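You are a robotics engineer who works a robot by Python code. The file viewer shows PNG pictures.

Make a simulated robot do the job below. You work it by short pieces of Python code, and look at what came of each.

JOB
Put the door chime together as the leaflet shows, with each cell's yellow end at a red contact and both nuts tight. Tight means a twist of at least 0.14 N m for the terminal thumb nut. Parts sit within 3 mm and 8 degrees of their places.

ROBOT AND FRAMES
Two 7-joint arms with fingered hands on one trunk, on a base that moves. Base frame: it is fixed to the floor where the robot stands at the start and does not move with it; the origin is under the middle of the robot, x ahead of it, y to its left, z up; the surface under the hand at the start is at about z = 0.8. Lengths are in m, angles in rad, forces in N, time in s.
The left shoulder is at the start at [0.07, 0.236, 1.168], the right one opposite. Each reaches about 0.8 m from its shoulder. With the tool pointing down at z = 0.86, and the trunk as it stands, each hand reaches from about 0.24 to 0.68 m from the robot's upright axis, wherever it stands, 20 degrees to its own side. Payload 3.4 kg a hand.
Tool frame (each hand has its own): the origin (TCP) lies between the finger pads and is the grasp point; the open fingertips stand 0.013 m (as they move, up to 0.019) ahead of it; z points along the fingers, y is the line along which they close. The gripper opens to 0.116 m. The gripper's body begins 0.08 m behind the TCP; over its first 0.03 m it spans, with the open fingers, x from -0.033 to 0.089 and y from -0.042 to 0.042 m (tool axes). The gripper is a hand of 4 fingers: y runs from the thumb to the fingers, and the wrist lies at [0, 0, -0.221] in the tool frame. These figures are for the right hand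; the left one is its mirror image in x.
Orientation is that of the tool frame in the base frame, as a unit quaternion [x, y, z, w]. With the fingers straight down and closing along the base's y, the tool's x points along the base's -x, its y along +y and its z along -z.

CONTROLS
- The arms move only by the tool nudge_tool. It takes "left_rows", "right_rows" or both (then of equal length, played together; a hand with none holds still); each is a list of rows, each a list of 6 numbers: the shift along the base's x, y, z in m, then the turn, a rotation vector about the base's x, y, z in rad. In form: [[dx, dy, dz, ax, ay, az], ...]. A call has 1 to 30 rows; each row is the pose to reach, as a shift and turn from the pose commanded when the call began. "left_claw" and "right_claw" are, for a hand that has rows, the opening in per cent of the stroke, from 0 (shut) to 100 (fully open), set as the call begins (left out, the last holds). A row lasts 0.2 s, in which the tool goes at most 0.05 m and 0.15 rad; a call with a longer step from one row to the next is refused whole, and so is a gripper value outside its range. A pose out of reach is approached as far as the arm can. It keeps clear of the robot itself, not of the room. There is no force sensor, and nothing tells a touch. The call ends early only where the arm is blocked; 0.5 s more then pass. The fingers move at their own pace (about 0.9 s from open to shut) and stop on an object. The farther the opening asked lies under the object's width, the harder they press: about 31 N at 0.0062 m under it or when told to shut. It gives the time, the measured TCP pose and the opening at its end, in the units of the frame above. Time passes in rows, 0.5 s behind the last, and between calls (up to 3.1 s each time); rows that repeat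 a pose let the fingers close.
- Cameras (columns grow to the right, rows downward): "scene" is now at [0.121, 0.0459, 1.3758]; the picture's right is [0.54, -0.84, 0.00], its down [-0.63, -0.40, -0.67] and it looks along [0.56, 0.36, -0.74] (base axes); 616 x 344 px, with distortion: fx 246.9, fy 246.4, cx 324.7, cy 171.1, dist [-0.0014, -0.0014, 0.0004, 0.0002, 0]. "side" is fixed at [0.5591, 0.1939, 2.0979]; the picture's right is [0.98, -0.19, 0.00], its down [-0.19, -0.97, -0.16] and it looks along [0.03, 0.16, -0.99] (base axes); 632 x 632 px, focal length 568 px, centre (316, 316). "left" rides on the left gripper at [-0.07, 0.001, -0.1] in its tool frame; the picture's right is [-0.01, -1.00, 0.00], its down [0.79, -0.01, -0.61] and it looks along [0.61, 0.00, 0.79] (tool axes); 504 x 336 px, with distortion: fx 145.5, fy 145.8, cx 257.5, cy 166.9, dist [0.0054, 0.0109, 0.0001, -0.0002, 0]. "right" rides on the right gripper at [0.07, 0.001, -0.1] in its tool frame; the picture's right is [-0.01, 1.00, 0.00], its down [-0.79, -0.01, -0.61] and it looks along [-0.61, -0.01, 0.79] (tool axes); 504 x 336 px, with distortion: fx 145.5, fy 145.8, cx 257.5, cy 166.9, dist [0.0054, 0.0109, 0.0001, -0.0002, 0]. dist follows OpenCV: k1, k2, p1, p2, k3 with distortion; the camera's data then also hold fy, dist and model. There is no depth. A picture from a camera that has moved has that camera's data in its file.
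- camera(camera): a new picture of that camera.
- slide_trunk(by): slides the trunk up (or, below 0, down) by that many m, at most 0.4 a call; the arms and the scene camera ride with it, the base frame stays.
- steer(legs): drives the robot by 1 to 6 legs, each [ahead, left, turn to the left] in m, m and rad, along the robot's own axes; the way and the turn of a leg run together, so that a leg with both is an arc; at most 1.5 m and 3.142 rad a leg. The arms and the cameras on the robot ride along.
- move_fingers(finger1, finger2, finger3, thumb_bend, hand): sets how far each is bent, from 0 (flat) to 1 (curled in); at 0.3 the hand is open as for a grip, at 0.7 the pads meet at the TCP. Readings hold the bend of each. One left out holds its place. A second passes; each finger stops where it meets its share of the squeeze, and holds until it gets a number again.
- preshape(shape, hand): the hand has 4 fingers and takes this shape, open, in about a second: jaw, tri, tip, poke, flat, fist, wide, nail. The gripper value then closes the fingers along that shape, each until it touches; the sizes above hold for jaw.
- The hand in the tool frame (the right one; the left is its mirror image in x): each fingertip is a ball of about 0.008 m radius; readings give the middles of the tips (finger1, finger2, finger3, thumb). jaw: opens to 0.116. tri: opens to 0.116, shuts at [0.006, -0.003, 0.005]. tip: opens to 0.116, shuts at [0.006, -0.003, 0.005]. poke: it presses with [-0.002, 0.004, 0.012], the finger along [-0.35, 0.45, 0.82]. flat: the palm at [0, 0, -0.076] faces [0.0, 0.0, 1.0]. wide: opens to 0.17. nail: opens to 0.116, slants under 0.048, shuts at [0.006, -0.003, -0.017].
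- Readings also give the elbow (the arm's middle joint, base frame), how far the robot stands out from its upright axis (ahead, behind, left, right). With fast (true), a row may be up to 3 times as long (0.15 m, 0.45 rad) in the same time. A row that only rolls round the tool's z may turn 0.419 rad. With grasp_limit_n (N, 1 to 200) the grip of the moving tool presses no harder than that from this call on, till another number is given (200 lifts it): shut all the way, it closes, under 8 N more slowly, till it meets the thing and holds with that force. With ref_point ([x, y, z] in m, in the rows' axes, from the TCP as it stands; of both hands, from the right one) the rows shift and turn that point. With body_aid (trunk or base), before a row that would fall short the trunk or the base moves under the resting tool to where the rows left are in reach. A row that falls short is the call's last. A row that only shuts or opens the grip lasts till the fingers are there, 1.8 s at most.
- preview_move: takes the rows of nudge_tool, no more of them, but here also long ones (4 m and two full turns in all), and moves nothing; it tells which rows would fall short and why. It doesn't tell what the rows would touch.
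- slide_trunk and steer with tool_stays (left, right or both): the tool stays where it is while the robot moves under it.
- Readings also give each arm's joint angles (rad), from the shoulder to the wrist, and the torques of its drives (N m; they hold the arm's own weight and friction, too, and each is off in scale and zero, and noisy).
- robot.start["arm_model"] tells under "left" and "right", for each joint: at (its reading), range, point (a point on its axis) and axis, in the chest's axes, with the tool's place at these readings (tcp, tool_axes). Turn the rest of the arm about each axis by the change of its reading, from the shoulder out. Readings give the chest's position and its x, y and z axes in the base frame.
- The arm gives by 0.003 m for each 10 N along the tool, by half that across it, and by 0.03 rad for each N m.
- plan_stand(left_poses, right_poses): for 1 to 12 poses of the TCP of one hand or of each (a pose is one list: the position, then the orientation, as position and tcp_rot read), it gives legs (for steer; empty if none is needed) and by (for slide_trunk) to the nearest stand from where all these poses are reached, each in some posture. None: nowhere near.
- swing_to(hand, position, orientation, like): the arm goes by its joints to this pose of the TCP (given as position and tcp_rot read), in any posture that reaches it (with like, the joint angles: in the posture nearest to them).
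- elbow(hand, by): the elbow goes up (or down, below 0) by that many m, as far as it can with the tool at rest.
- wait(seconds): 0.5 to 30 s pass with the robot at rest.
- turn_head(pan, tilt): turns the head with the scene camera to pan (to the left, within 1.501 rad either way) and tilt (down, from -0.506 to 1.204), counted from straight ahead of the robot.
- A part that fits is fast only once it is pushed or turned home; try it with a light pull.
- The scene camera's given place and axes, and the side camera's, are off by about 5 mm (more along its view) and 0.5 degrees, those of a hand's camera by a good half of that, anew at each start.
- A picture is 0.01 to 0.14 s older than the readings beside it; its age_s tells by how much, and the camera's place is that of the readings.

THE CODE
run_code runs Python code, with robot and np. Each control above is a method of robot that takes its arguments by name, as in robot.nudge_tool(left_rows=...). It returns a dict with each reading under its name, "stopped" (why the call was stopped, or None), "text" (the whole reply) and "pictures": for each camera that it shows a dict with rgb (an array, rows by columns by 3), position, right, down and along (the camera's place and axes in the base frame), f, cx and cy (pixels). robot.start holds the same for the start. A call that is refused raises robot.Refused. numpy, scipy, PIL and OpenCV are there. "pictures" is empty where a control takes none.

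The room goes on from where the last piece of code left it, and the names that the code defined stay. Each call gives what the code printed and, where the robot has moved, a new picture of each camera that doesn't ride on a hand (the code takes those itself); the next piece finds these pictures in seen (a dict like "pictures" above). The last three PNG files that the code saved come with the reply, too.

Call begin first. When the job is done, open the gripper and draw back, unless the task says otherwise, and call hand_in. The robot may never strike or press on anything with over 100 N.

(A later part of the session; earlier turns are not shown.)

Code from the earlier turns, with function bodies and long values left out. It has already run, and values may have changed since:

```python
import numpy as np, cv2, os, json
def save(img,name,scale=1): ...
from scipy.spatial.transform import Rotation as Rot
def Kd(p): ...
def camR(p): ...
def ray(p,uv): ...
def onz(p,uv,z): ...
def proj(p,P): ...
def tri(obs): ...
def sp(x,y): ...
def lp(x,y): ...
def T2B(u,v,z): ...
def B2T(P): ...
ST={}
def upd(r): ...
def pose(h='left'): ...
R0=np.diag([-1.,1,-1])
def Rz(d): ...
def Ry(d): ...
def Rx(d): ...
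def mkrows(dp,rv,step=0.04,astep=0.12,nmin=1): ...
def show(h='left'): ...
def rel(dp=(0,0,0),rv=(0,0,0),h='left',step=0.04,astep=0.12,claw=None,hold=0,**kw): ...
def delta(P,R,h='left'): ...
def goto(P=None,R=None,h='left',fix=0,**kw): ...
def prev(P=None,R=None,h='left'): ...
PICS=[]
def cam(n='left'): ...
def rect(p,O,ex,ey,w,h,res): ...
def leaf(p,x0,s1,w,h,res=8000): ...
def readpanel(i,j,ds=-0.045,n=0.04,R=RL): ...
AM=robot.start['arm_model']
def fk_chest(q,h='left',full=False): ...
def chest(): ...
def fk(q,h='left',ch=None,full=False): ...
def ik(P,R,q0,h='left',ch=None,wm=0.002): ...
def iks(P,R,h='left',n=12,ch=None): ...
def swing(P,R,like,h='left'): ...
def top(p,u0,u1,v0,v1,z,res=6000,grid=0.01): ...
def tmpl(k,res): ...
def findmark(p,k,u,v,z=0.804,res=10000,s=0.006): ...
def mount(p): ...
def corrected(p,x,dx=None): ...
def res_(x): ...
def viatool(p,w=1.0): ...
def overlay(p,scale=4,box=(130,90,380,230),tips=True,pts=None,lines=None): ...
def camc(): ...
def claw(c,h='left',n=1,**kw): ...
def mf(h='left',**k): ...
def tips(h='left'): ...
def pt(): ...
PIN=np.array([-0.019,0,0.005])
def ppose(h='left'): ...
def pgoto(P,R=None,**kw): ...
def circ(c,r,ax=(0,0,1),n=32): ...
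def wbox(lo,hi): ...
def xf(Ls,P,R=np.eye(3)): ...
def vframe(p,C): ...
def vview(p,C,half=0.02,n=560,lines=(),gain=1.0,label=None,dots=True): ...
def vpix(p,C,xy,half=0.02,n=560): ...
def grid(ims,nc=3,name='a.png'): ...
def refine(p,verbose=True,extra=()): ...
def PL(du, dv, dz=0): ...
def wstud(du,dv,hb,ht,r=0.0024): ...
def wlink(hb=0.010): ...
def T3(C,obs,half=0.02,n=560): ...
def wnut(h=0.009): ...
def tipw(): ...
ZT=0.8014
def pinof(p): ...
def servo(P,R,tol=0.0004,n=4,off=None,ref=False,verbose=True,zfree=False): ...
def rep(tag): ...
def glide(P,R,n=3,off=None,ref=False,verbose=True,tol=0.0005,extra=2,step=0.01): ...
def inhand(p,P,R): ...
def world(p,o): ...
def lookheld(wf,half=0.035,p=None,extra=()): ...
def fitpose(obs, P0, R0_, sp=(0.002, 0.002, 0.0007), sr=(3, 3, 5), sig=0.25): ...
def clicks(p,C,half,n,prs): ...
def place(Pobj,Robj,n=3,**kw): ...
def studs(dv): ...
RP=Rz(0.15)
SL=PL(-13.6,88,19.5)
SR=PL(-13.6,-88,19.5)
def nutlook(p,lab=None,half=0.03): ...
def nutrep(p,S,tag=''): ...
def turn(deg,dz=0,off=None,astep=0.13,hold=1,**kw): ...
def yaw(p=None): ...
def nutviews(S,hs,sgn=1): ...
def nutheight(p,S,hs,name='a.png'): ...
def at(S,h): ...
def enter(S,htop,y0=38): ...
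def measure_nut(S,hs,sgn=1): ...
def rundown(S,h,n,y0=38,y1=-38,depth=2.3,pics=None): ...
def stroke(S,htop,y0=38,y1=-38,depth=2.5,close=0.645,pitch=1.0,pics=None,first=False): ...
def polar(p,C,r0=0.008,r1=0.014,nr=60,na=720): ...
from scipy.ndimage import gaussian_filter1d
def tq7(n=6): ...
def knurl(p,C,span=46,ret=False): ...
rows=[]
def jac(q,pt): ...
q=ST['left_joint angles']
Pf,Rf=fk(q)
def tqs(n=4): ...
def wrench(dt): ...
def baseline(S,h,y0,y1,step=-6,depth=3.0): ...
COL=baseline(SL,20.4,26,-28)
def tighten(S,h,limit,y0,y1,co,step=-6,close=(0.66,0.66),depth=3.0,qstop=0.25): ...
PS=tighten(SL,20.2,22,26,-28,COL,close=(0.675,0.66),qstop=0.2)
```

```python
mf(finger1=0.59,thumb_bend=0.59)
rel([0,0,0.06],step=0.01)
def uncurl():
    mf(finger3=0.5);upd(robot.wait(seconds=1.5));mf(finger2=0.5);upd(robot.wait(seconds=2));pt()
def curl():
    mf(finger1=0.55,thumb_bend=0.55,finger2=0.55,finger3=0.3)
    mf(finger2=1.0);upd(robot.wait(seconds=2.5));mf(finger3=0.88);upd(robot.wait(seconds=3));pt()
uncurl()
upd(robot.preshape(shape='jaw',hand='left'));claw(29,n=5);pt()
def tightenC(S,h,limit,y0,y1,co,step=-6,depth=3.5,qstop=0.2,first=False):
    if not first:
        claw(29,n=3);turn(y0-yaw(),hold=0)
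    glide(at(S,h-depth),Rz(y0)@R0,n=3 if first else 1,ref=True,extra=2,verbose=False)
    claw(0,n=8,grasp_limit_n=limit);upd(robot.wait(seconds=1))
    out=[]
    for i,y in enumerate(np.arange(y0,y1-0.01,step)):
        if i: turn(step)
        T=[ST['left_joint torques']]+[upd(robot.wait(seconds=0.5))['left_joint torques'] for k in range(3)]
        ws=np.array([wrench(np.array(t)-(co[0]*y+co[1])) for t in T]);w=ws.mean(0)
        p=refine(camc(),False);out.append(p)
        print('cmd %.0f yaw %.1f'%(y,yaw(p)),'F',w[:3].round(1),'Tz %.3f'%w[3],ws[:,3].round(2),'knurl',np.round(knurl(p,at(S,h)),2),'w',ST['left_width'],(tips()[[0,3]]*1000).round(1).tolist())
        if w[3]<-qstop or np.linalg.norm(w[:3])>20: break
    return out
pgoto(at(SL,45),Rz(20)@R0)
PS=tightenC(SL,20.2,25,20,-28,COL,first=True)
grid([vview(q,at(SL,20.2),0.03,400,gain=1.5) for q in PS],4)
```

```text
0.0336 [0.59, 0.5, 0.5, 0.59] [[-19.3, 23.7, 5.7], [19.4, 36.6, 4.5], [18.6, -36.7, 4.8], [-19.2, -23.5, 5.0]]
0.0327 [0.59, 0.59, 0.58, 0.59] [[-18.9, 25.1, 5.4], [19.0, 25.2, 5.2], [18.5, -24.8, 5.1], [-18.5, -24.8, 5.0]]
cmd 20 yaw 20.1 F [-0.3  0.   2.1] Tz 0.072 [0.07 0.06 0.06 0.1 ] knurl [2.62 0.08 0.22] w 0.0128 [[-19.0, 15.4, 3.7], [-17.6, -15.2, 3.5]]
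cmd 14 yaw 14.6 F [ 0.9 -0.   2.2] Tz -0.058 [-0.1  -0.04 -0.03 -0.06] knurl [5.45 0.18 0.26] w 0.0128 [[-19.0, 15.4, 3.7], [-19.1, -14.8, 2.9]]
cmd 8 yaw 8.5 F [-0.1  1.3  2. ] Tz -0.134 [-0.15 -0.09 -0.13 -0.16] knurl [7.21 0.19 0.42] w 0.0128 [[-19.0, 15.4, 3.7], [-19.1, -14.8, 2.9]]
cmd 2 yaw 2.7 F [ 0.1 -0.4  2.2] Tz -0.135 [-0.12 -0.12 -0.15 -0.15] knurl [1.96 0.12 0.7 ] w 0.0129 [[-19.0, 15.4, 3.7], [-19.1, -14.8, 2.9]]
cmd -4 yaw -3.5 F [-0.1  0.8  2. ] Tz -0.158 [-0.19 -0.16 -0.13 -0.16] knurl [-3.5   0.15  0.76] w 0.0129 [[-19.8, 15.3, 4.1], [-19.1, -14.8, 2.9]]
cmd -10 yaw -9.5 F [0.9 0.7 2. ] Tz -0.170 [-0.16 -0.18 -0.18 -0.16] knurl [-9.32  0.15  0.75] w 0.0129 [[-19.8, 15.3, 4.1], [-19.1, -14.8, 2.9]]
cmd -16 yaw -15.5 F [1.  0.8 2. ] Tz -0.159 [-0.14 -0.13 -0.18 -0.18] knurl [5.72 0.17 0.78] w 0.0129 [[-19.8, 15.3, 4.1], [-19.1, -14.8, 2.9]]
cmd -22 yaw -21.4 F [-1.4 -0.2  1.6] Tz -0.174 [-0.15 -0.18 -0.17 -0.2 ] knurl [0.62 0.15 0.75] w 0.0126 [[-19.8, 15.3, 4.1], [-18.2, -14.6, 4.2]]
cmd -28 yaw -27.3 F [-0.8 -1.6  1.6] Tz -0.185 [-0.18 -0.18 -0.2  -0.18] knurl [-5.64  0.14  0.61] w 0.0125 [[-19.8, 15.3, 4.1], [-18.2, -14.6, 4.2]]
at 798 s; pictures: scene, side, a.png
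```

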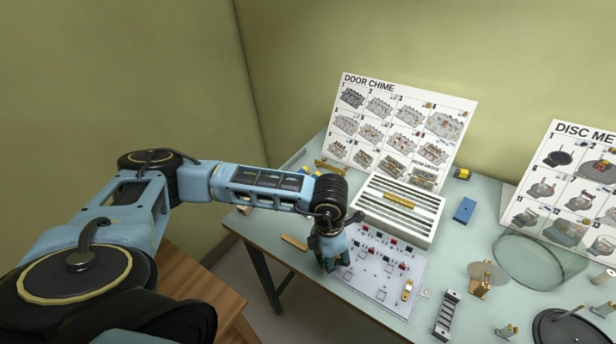

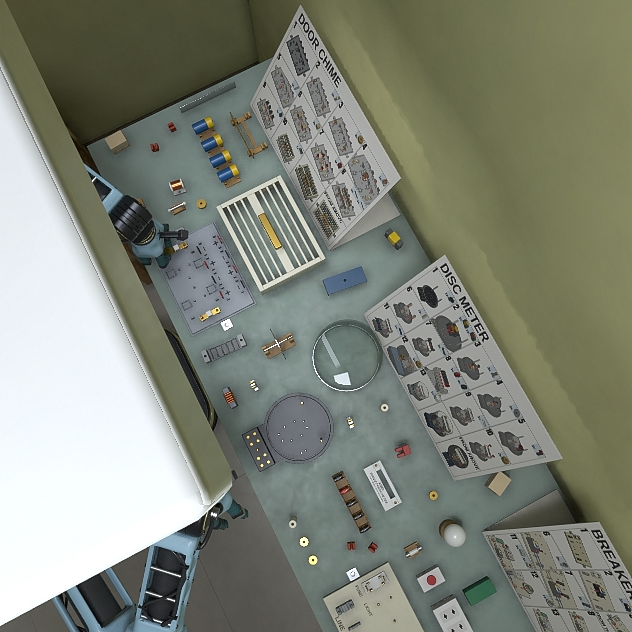

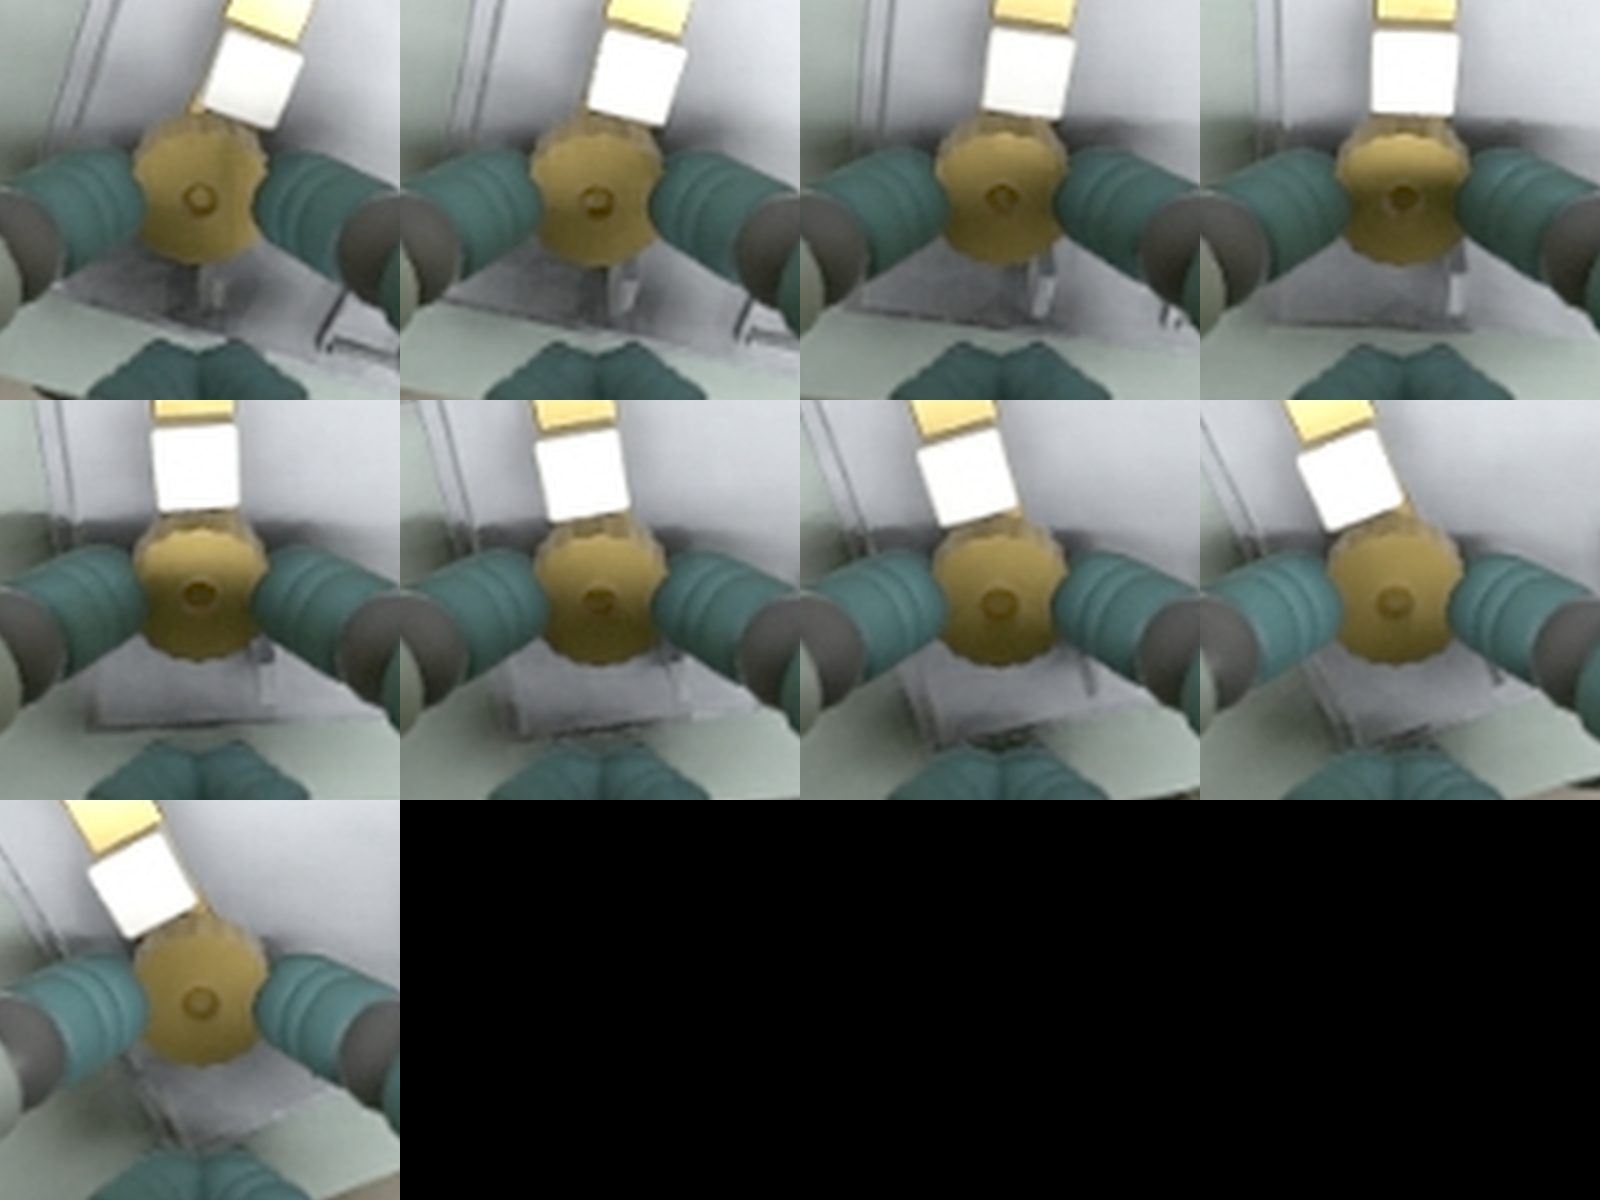

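```python
PS=tightenC(SL,20.1,28,20,-28,COL,qstop=0.222)
claw(29,n=4);pt()
rel([0,0,0.03],step=0.01);claw(60,n=3)
pv=nutviews(SL+[0,0,0.005],None)[0];nutheight(pv,SL,[0,20])
```

```text
cmd 20 yaw 19.6 F [0.1 2.  2.1] Tz 0.083 [0.09 0.08 0.11 0.06] knurl [1.51 0.13 0.21] w 0.0116 [[-18.6, 17.4, 4.0], [-17.9, -13.0, 4.6]]
cmd 14 yaw 14.0 F [0.8 2.4 2.7] Tz -0.075 [-0.07 -0.07 -0.05 -0.11] knurl [5.84 0.21 0.28] w 0.0114 [[-18.8, 16.0, 3.9], [-19.1, -13.6, 4.6]]
cmd 8 yaw 8.0 F [0.7 2.3 2.3] Tz -0.193 [-0.19 -0.21 -0.2  -0.17] knurl [-8.43  0.15  0.47] w 0.0114 [[-18.8, 16.0, 3.9], [-19.1, -13.6, 4.6]]
cmd 2 yaw 2.1 F [2.6 1.6 1. ] Tz -0.227 [-0.23 -0.24 -0.22 -0.22] knurl [9.87 0.12 0.72] w 0.011 [[-18.8, 16.0, 3.9], [-19.1, -14.2, 4.3]]
0.0327 [0.58, 0.59, 0.59, 0.59] [[-19.3, 24.6, 4.6], [18.9, 24.0, 5.3], [18.5, -25.4, 4.7], [-19.0, -24.9, 5.4]]
at 823 s; pictures: scene, side, a.png
```

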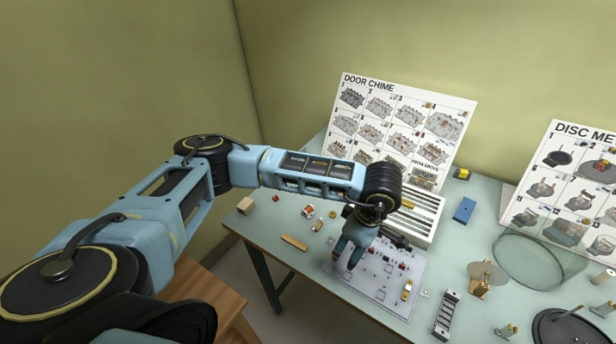

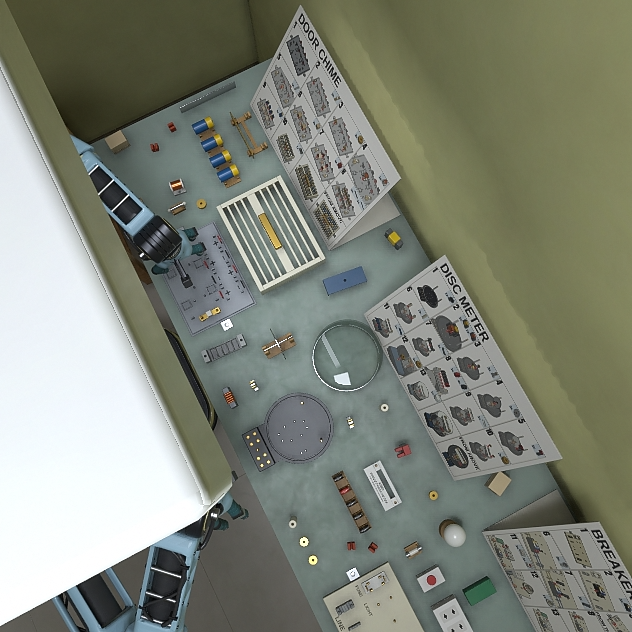

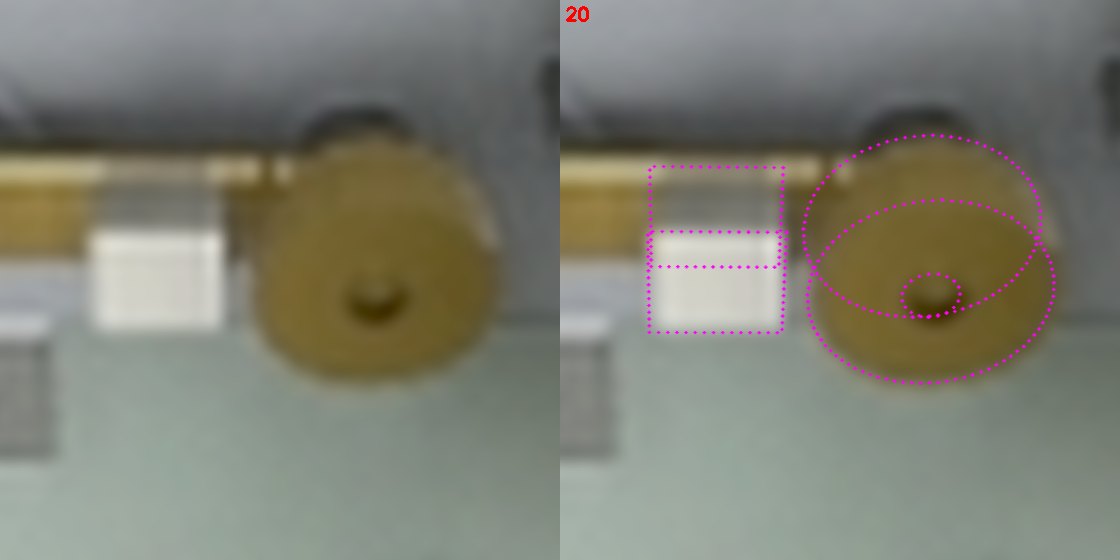

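```python
NA=np.array([0.5637,0.5838,0.8104])
pgoto([0.52,0.56,0.89],R0,grasp_limit_n=6)
curl()
mf(finger1=0.598,thumb_bend=0.598)
pgoto(NA+[0,0,0.045],R0)
p=glide(NA+[0,0,0.03],R0,n=2)
save(top(p,0.53,0.60,0.54,0.625,0.8106,10000),'b.png')
```

```text
0.0454 [0.55, 0.97, 0.67, 0.55] [[-18.3, 30.3, 4.8], [18.8, -21.7, -35.7], [18.3, -12.1, 2.2], [-19.1, -29.2, 5.3]]
glide: meas-target [ 0.05  0.55 -0.49] est [ 0.02  0.22 -0.2 ] rot [-0.07 -0.22  0.32] n 4
at 841 s; pictures: scene, side, b.png
```

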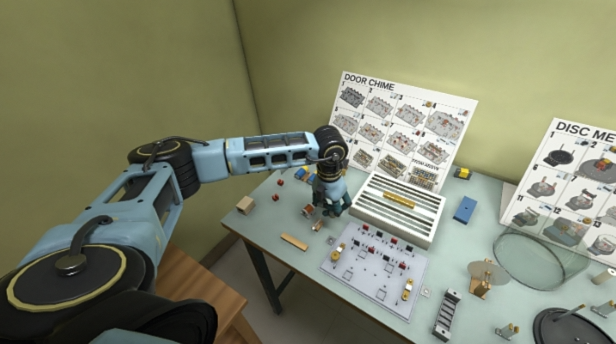

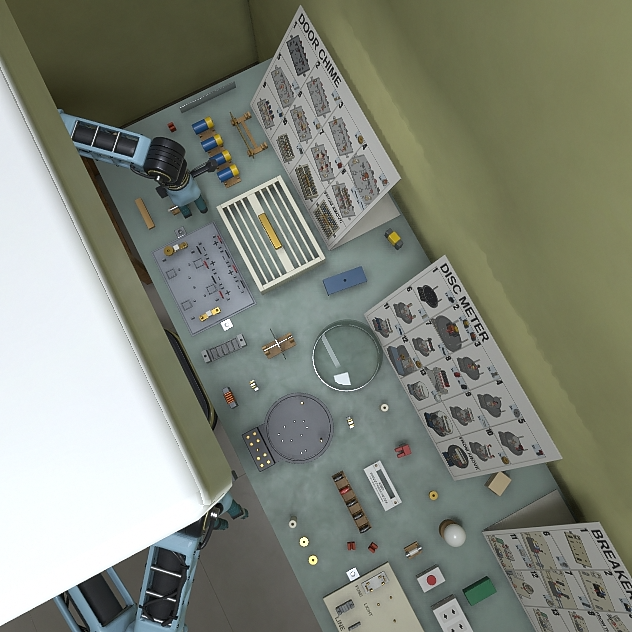

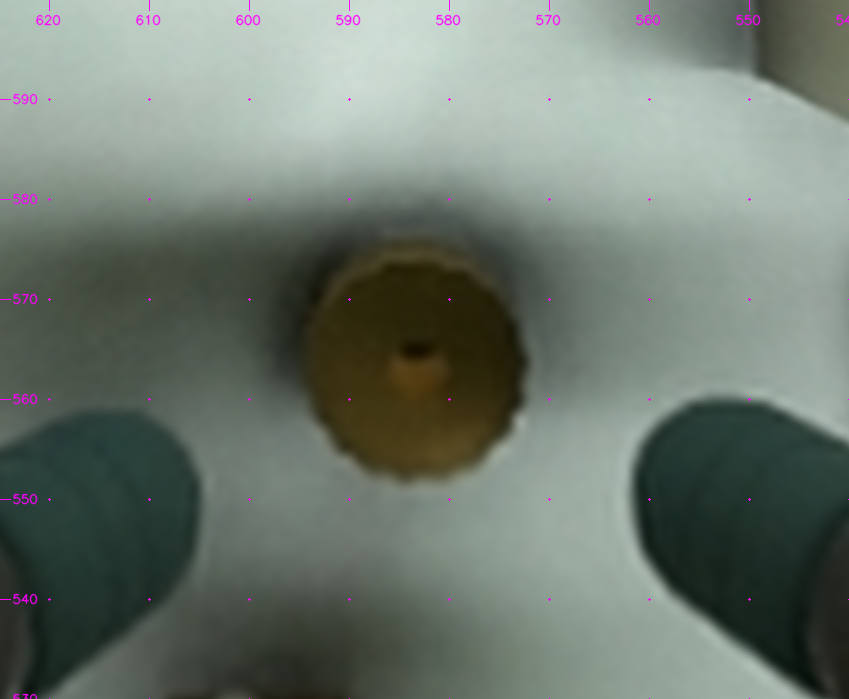

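```python
pt()
for i in range(3):
    if tips()[2,2]<-0.013: break
    mf(finger3=0.88);upd(robot.wait(seconds=3));pt()
if tips()[2,2]<-0.013:
    NA=np.array([0.5632,0.5834,0.8106])
    p=glide([NA[0],NA[1],ZT+0.0086],R0,n=6)
    W=xf(wnut(),NA)
    ims=[vview(p,NA,0.03,lines=W,gain=1.4)]
    mf(finger1=0.645,thumb_bend=0.645);pt()
    upd(robot.wait(seconds=1.5));pt()
    p=camc();ims.append(vview(p,NA,0.03,lines=W,gain=1.4))
    OH=inhand(p,NA,np.eye(3));print(pinof(p))
    t=tips()
    if abs(t[0,1]+t[3,1])<0.004:
        rel([0,0,0.006],step=0.002);pt();upd(robot.wait(seconds=1.5));ims.append(lookheld(wnut(),0.03))
    grid(ims,3)
```

```text
0.0336 [0.59, 1.0, 0.77, 0.59] [[-18.8, 23.8, 4.9], [18.7, -20.2, -43.7], [19.0, 1.9, -5.7], [-18.4, -25.5, 4.8]]
0.0336 [0.59, 1.0, 0.77, 0.59] [[-18.8, 23.8, 4.9], [18.7, -20.2, -43.7], [19.0, 1.9, -5.7], [-18.4, -25.5, 4.8]]
0.0336 [0.59, 1.0, 0.77, 0.59] [[-18.8, 23.8, 4.9], [18.7, -20.2, -43.7], [19.0, 1.9, -5.7], [-18.4, -25.5, 4.8]]
0.0336 [0.59, 1.0, 0.77, 0.59] [[-18.8, 23.8, 4.9], [18.7, -20.2, -43.7], [19.0, 1.9, -5.7], [-18.4, -25.5, 4.8]]
at 852 s; pictures: scene, side
```

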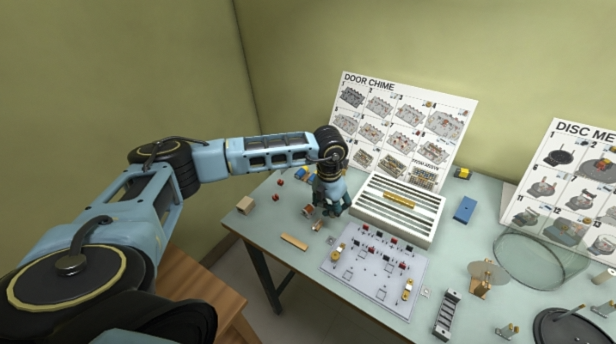

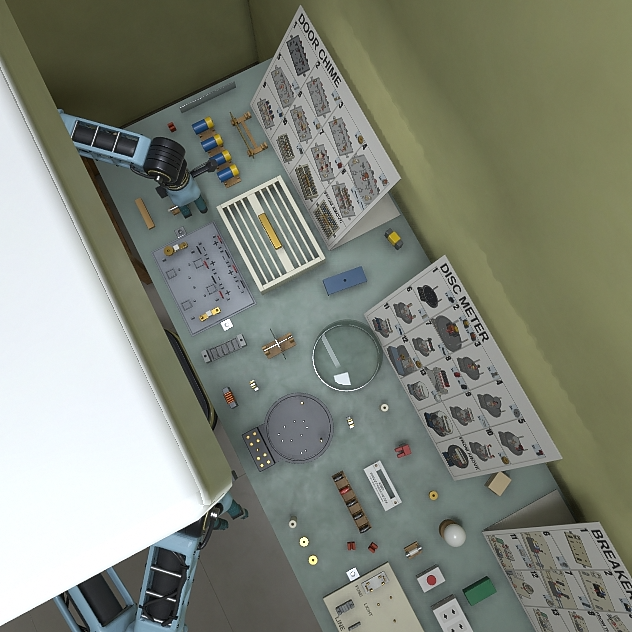

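```python
def curl():
    rel([0,0,0],grasp_limit_n=200)
    mf(finger1=0.55,thumb_bend=0.55,finger2=0.38,finger3=0.3)
    mf(finger2=1.0);upd(robot.wait(seconds=1))
    mf(finger3=1.0)
    for i in range(8):
        upd(robot.wait(seconds=0.5))
        if ST['left_bend'][2]>=0.85: break
    mf(finger3=0.88);upd(robot.wait(seconds=0.5));pt()
rel([0,0,0.04])
uncurl();curl()
```

```text
0.0336 [0.59, 0.8, 0.5, 0.59] [[-18.8, 23.8, 4.9], [19.6, -1.8, -14.5], [19.3, -37.5, 5.5], [-18.4, -25.5, 4.8]]
0.0444 [0.55, 1.0, 0.84, 0.55] [[-19.0, 29.9, 4.3], [19.4, -19.2, -43.9], [19.0, 10.8, -16.1], [-18.6, -28.6, 4.7]]
at 869 s; pictures: scene, side
```

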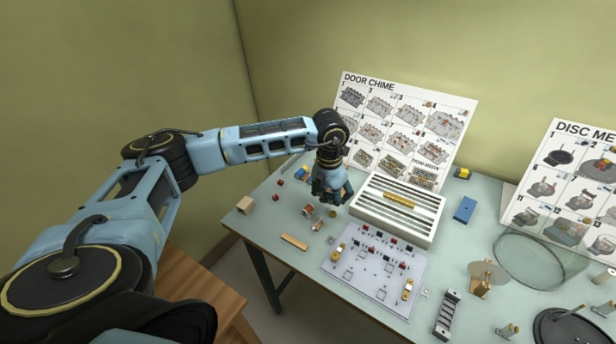

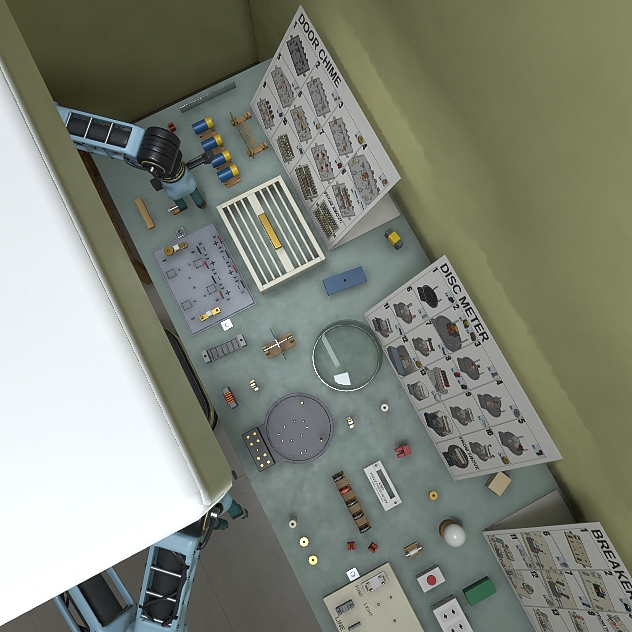

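```python
NA=np.array([0.5632,0.5834,0.8106])
pgoto(NA+[0,0,0.03],R0,grasp_limit_n=6)
mf(finger1=0.598,thumb_bend=0.598);upd(robot.wait(seconds=1));pt()
p=glide([NA[0],NA[1],ZT+0.0086],R0,n=6)
W=xf(wnut(),NA)
ims=[vview(p,NA,0.03,lines=W,gain=1.4)]
mf(finger1=0.645,thumb_bend=0.645);pt()
upd(robot.wait(seconds=1.5));pt()
p=camc();ims.append(vview(p,NA,0.03,lines=W,gain=1.4))
OH=inhand(p,NA,np.eye(3));print(pinof(p))
t=tips()
if abs(t[0,1]+t[3,1])<0.004:
    rel([0,0,0.006],step=0.002);pt();upd(robot.wait(seconds=1.5));ims.append(lookheld(wnut(),0.03))
grid(ims,3)
```

```text
0.0338 [0.59, 1.0, 0.84, 0.59] [[-19.1, 24.6, 5.1], [19.4, -19.2, -43.9], [19.5, 10.0, -16.4], [-19.6, -24.9, 5.9]]
glide: meas-target [ 0.24 -0.13 -0.69] est [ 0.09 -0.05 -0.27] rot [ 0.01 -0.09 -0.05] n 6
0.0204 [0.63, 1.0, 0.84, 0.64] [[-18.8, 17.7, 4.3], [19.4, -19.2, -43.9], [19.5, 10.0, -16.4], [-19.1, -18.0, 5.4]]
0.0192 [0.63, 1.0, 0.84, 0.65] [[-18.6, 17.9, 4.3], [19.4, -19.2, -43.9], [19.5, 10.0, -16.4], [-19.3, -16.6, 5.4]]
[0.563  0.5835 0.8091]
0.0192 [0.63, 1.0, 0.84, 0.65] [[-18.6, 17.9, 4.3], [19.4, -19.2, -43.9], [19.5, 10.0, -16.4], [-19.3, -16.6, 5.4]]
at 882 s; pictures: scene, side, a.png
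```

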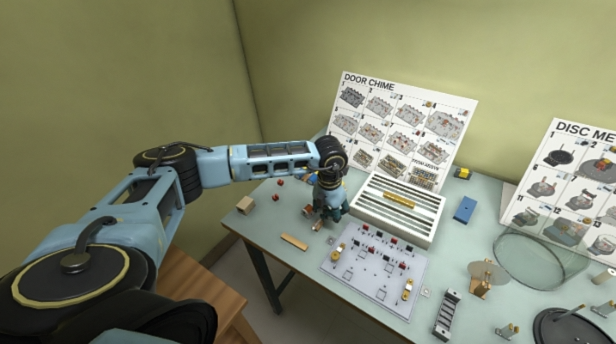

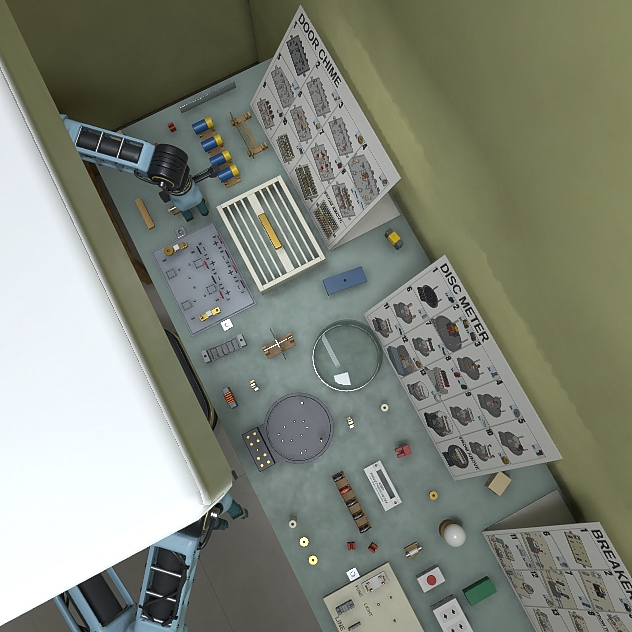

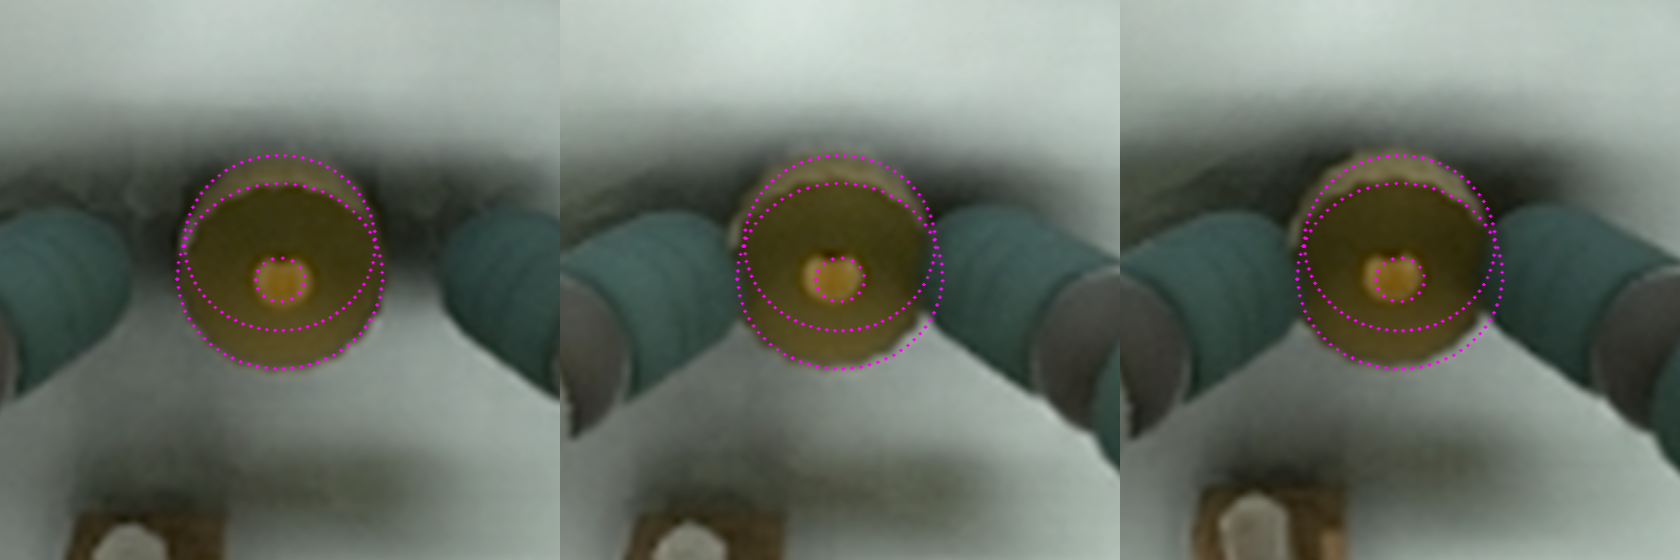

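```python
rel([0,0,0.06],step=0.01)
Rn_=Rz(35);Rg=Rn_@R0
pgoto([0.48,0.48,0.875],Rz(15)@R0,step=0.03)
pgoto(SR+[0,0,0.04],Rg,step=0.03)
p=place(SR+[0,0,0.009+0.018],Rn_,n=2,ref=True);pt()
p=refine(p)
C,Rr=world(p,OH)
LW=xf(wlink(0.0105),PL(5.4,-88,8),RP)
grid([vview(p,C,0.025,800,gain=1.3),vview(p,C,0.025,800,gain=1.3,lines=xf(wnut(),C,Rr))],2)
save(vview(p,C,0.06,1000,gain=1.3,lines=LW+studs(-88)),'b.png')
```

```text
glide: meas-target [0.18 0.7  0.37] est [0.07 0.28 0.15] rot [-0.18 -0.14 -0.  ] n 2
0.0192 [0.63, 1.0, 0.84, 0.65] [[-18.6, 17.9, 4.3], [19.4, -19.2, -43.9], [19.5, 10.0, -16.4], [-19.3, -16.6, 5.4]]
no marks
at 888 s; pictures: scene, side, a.png, b.png
```

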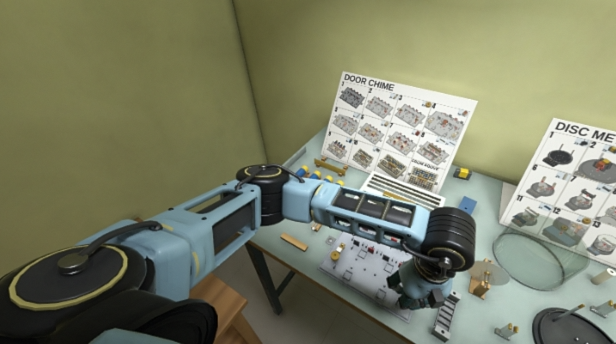

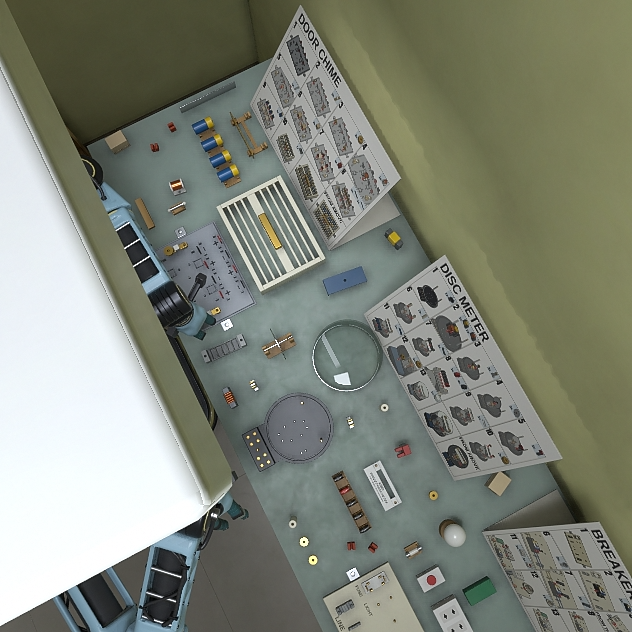

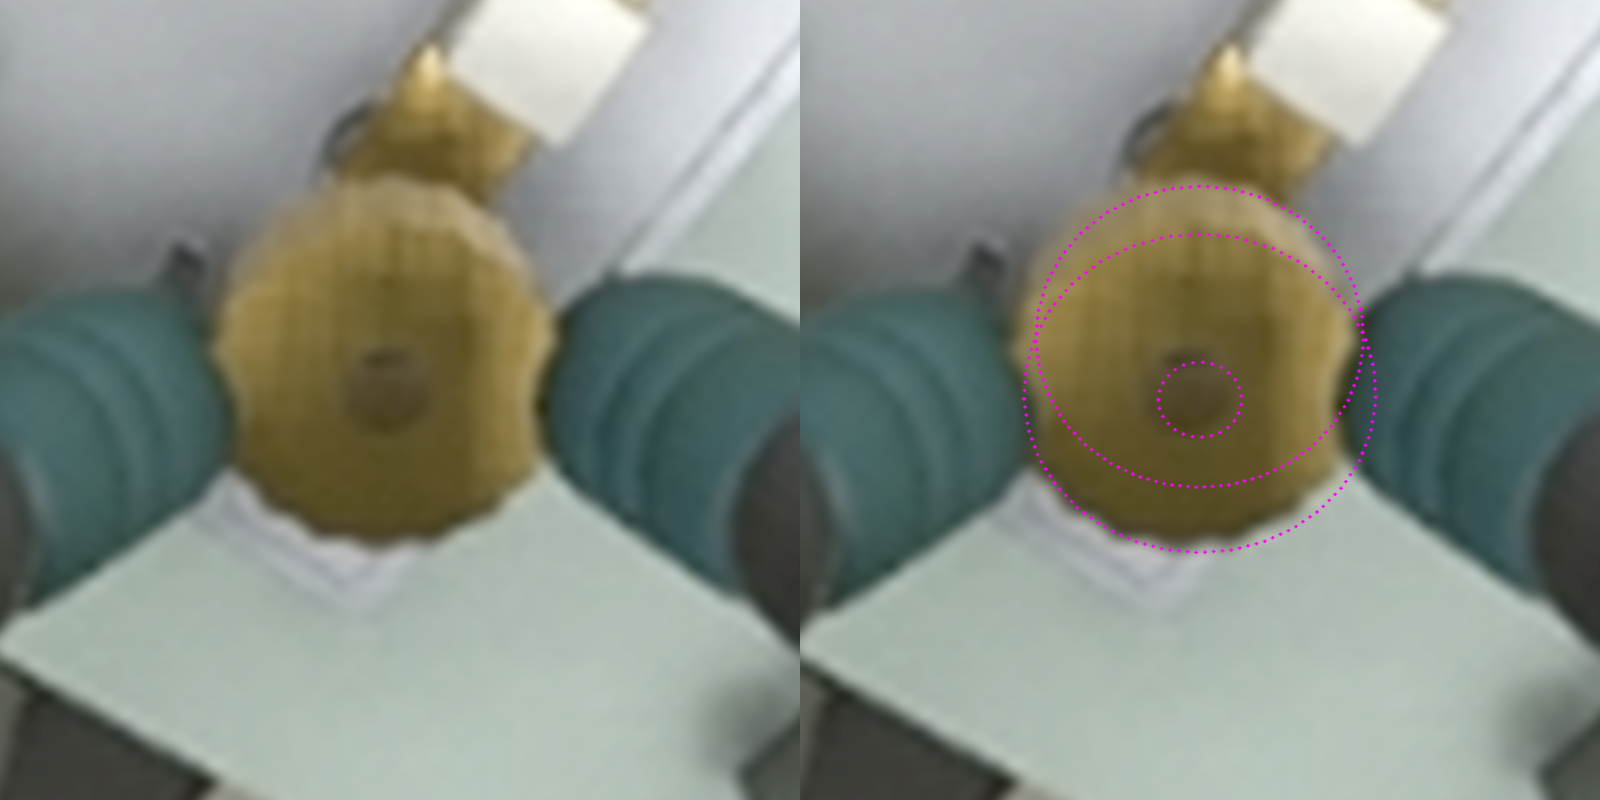

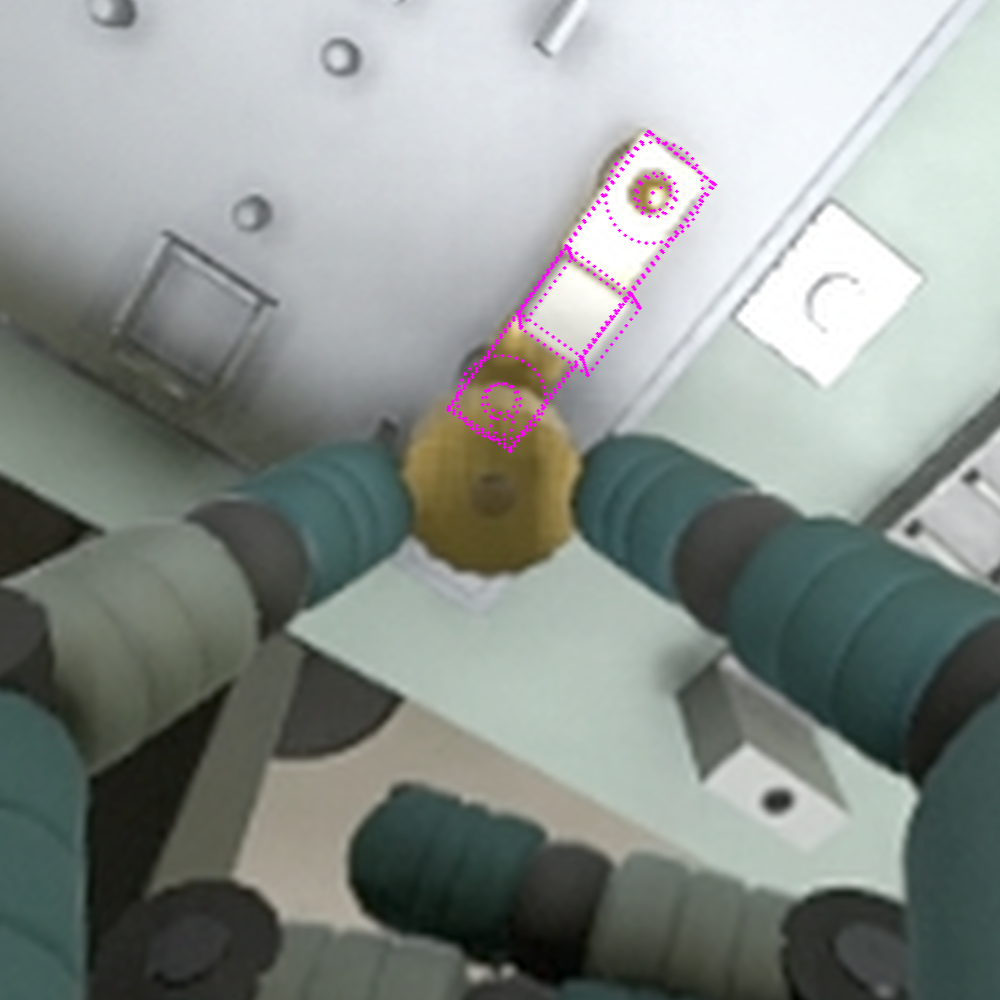

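```python
OH=(OH[0]+np.array([-0.0006,0.00075,0]),OH[1])
ims=[]
p=place(SR+[0,0,0.009+0.002],Rn_,n=5,ref=True,tol=0.0004);ims.append(nutlook(p,'+2'))
p=place(SR+[0,0,0.009-0.001],Rn_,n=2,ref=True,extra=0);ims.append(nutlook(p,-1));nutrep(p,SR)
zc=-0.001
for i in range(4):
    rel([0,0,-0.001],hold=1);zc-=0.001
    p=refine(camc(),False);z=nutrep(p,SR,'cmd %.1f'%(zc*1000));ims.append(nutlook(p,i))
    if z-zc>0.0013: break
grid(ims,3)
```

```text
glide: meas-target [-0.22  0.33  0.33] est [-0.09  0.13  0.13] rot [-0.22 -0.11  0.01] n 6
glide: meas-target [-0.57 -0.54 -0.06] est [-0.23 -0.22 -0.02] rot [ 0.27  0.23 -0.02] n 2
 nut-vs-stud [-0.57 -0.54 -1.06] tq [10.32, -2.12, 5.0, 2.52, -0.07, -0.07, 0.08] tips [[-18.6, 17.9, 4.3], [-19.3, -16.6, 5.4]]
cmd -2.0 nut-vs-stud [-0.05 -0.47 -3.01] tq [10.03, -1.97, 4.92, 2.42, -0.1, -0.05, 0.03] tips [[-18.6, 17.9, 4.3], [-19.3, -16.6, 5.4]]
cmd -3.0 nut-vs-stud [-0.01 -0.55 -3.21] tq [10.26, -2.01, 5.12, 2.41, -0.1, -0.06, -0.03] tips [[-18.6, 17.9, 4.3], [-19.3, -16.6, 5.4]]
cmd -4.0 nut-vs-stud [-0.14 -1.2  -4.21] tq [10.42, -2.06, 4.83, 2.59, -0.04, -0.15, 0.02] tips [[-18.6, 17.9, 4.3], [-19.3, -16.6, 5.4]]
cmd -5.0 nut-vs-stud [ 0.13 -0.1  -5.92] tq [10.79, -1.46, 5.51, 2.36, -0.27, -0.19, -0.05] tips [[-19.4, 19.4, 5.3], [-19.3, -15.0, 5.1]]
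at 895 s; pictures: scene, side, a.png
```

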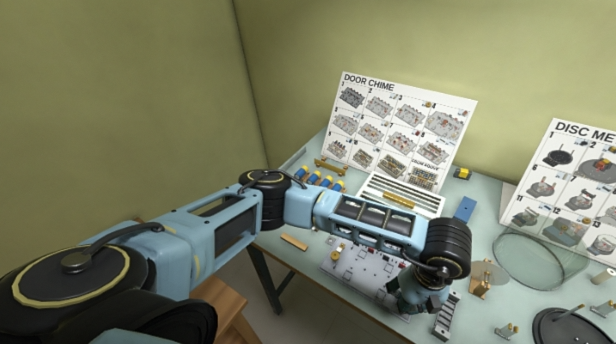

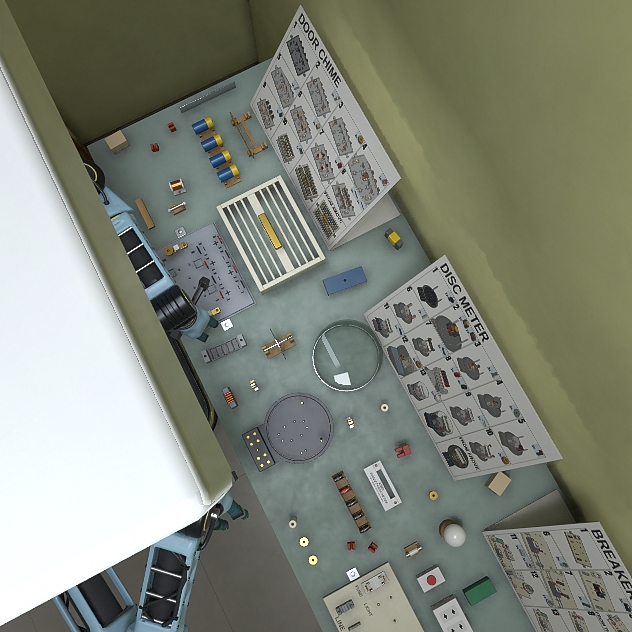

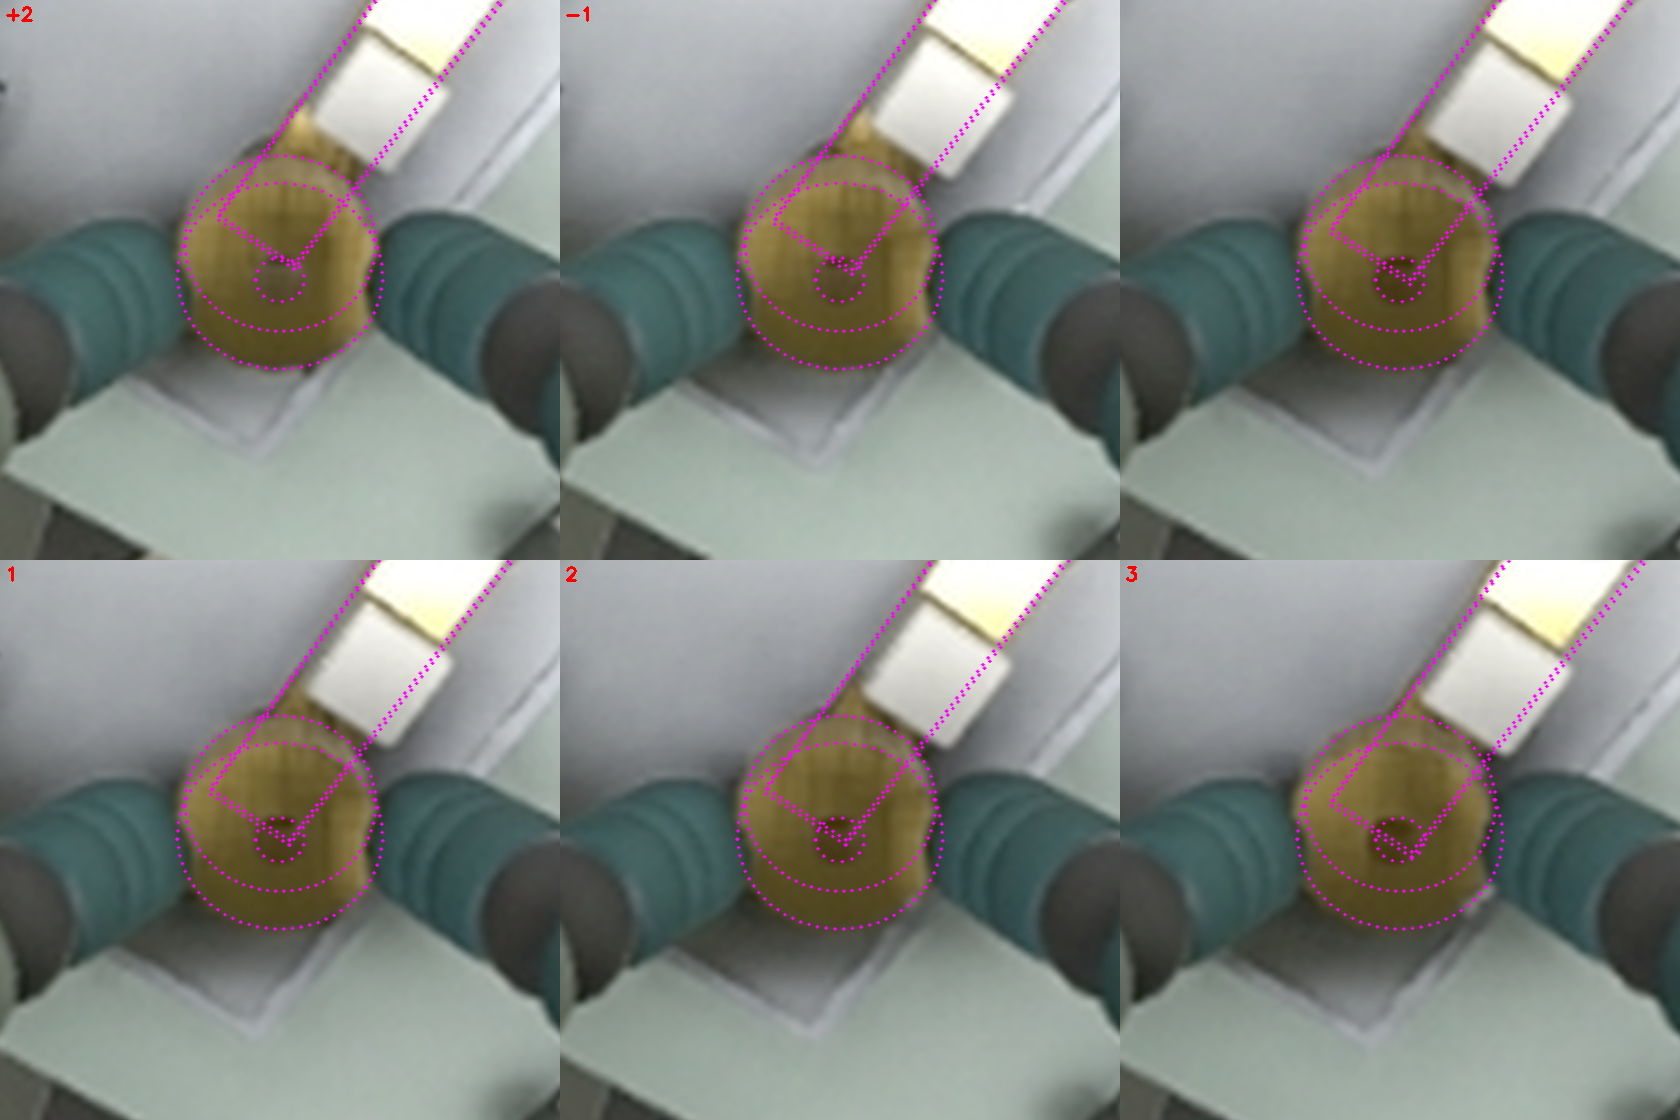

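```python
rel([0,0.0006,-0.0008],hold=1)
turn(-70,off=OH[0]);p=camc();nutrep(p,SR,'yaw %.1f'%yaw(p))
mf(finger1=0.59,thumb_bend=0.59);pt()
pv=measure_nut(SR,[0,22.5,23.5,24.5],-1)
```

```text
yaw -34.8 nut-vs-stud [-0.19 -0.51 -6.39] tq [10.74, -0.94, 4.83, 1.34, -0.04, 0.17, -0.01] tips [[-19.4, 18.3, 3.7], [-20.2, -16.2, 5.2]]
0.0317 [0.6, 1.0, 0.84, 0.59] [[-18.9, 22.9, 3.3], [19.4, -19.2, -43.9], [19.5, 10.0, -16.4], [-19.1, -23.8, 3.9]]
at 907 s; pictures: scene, side, a.png
```

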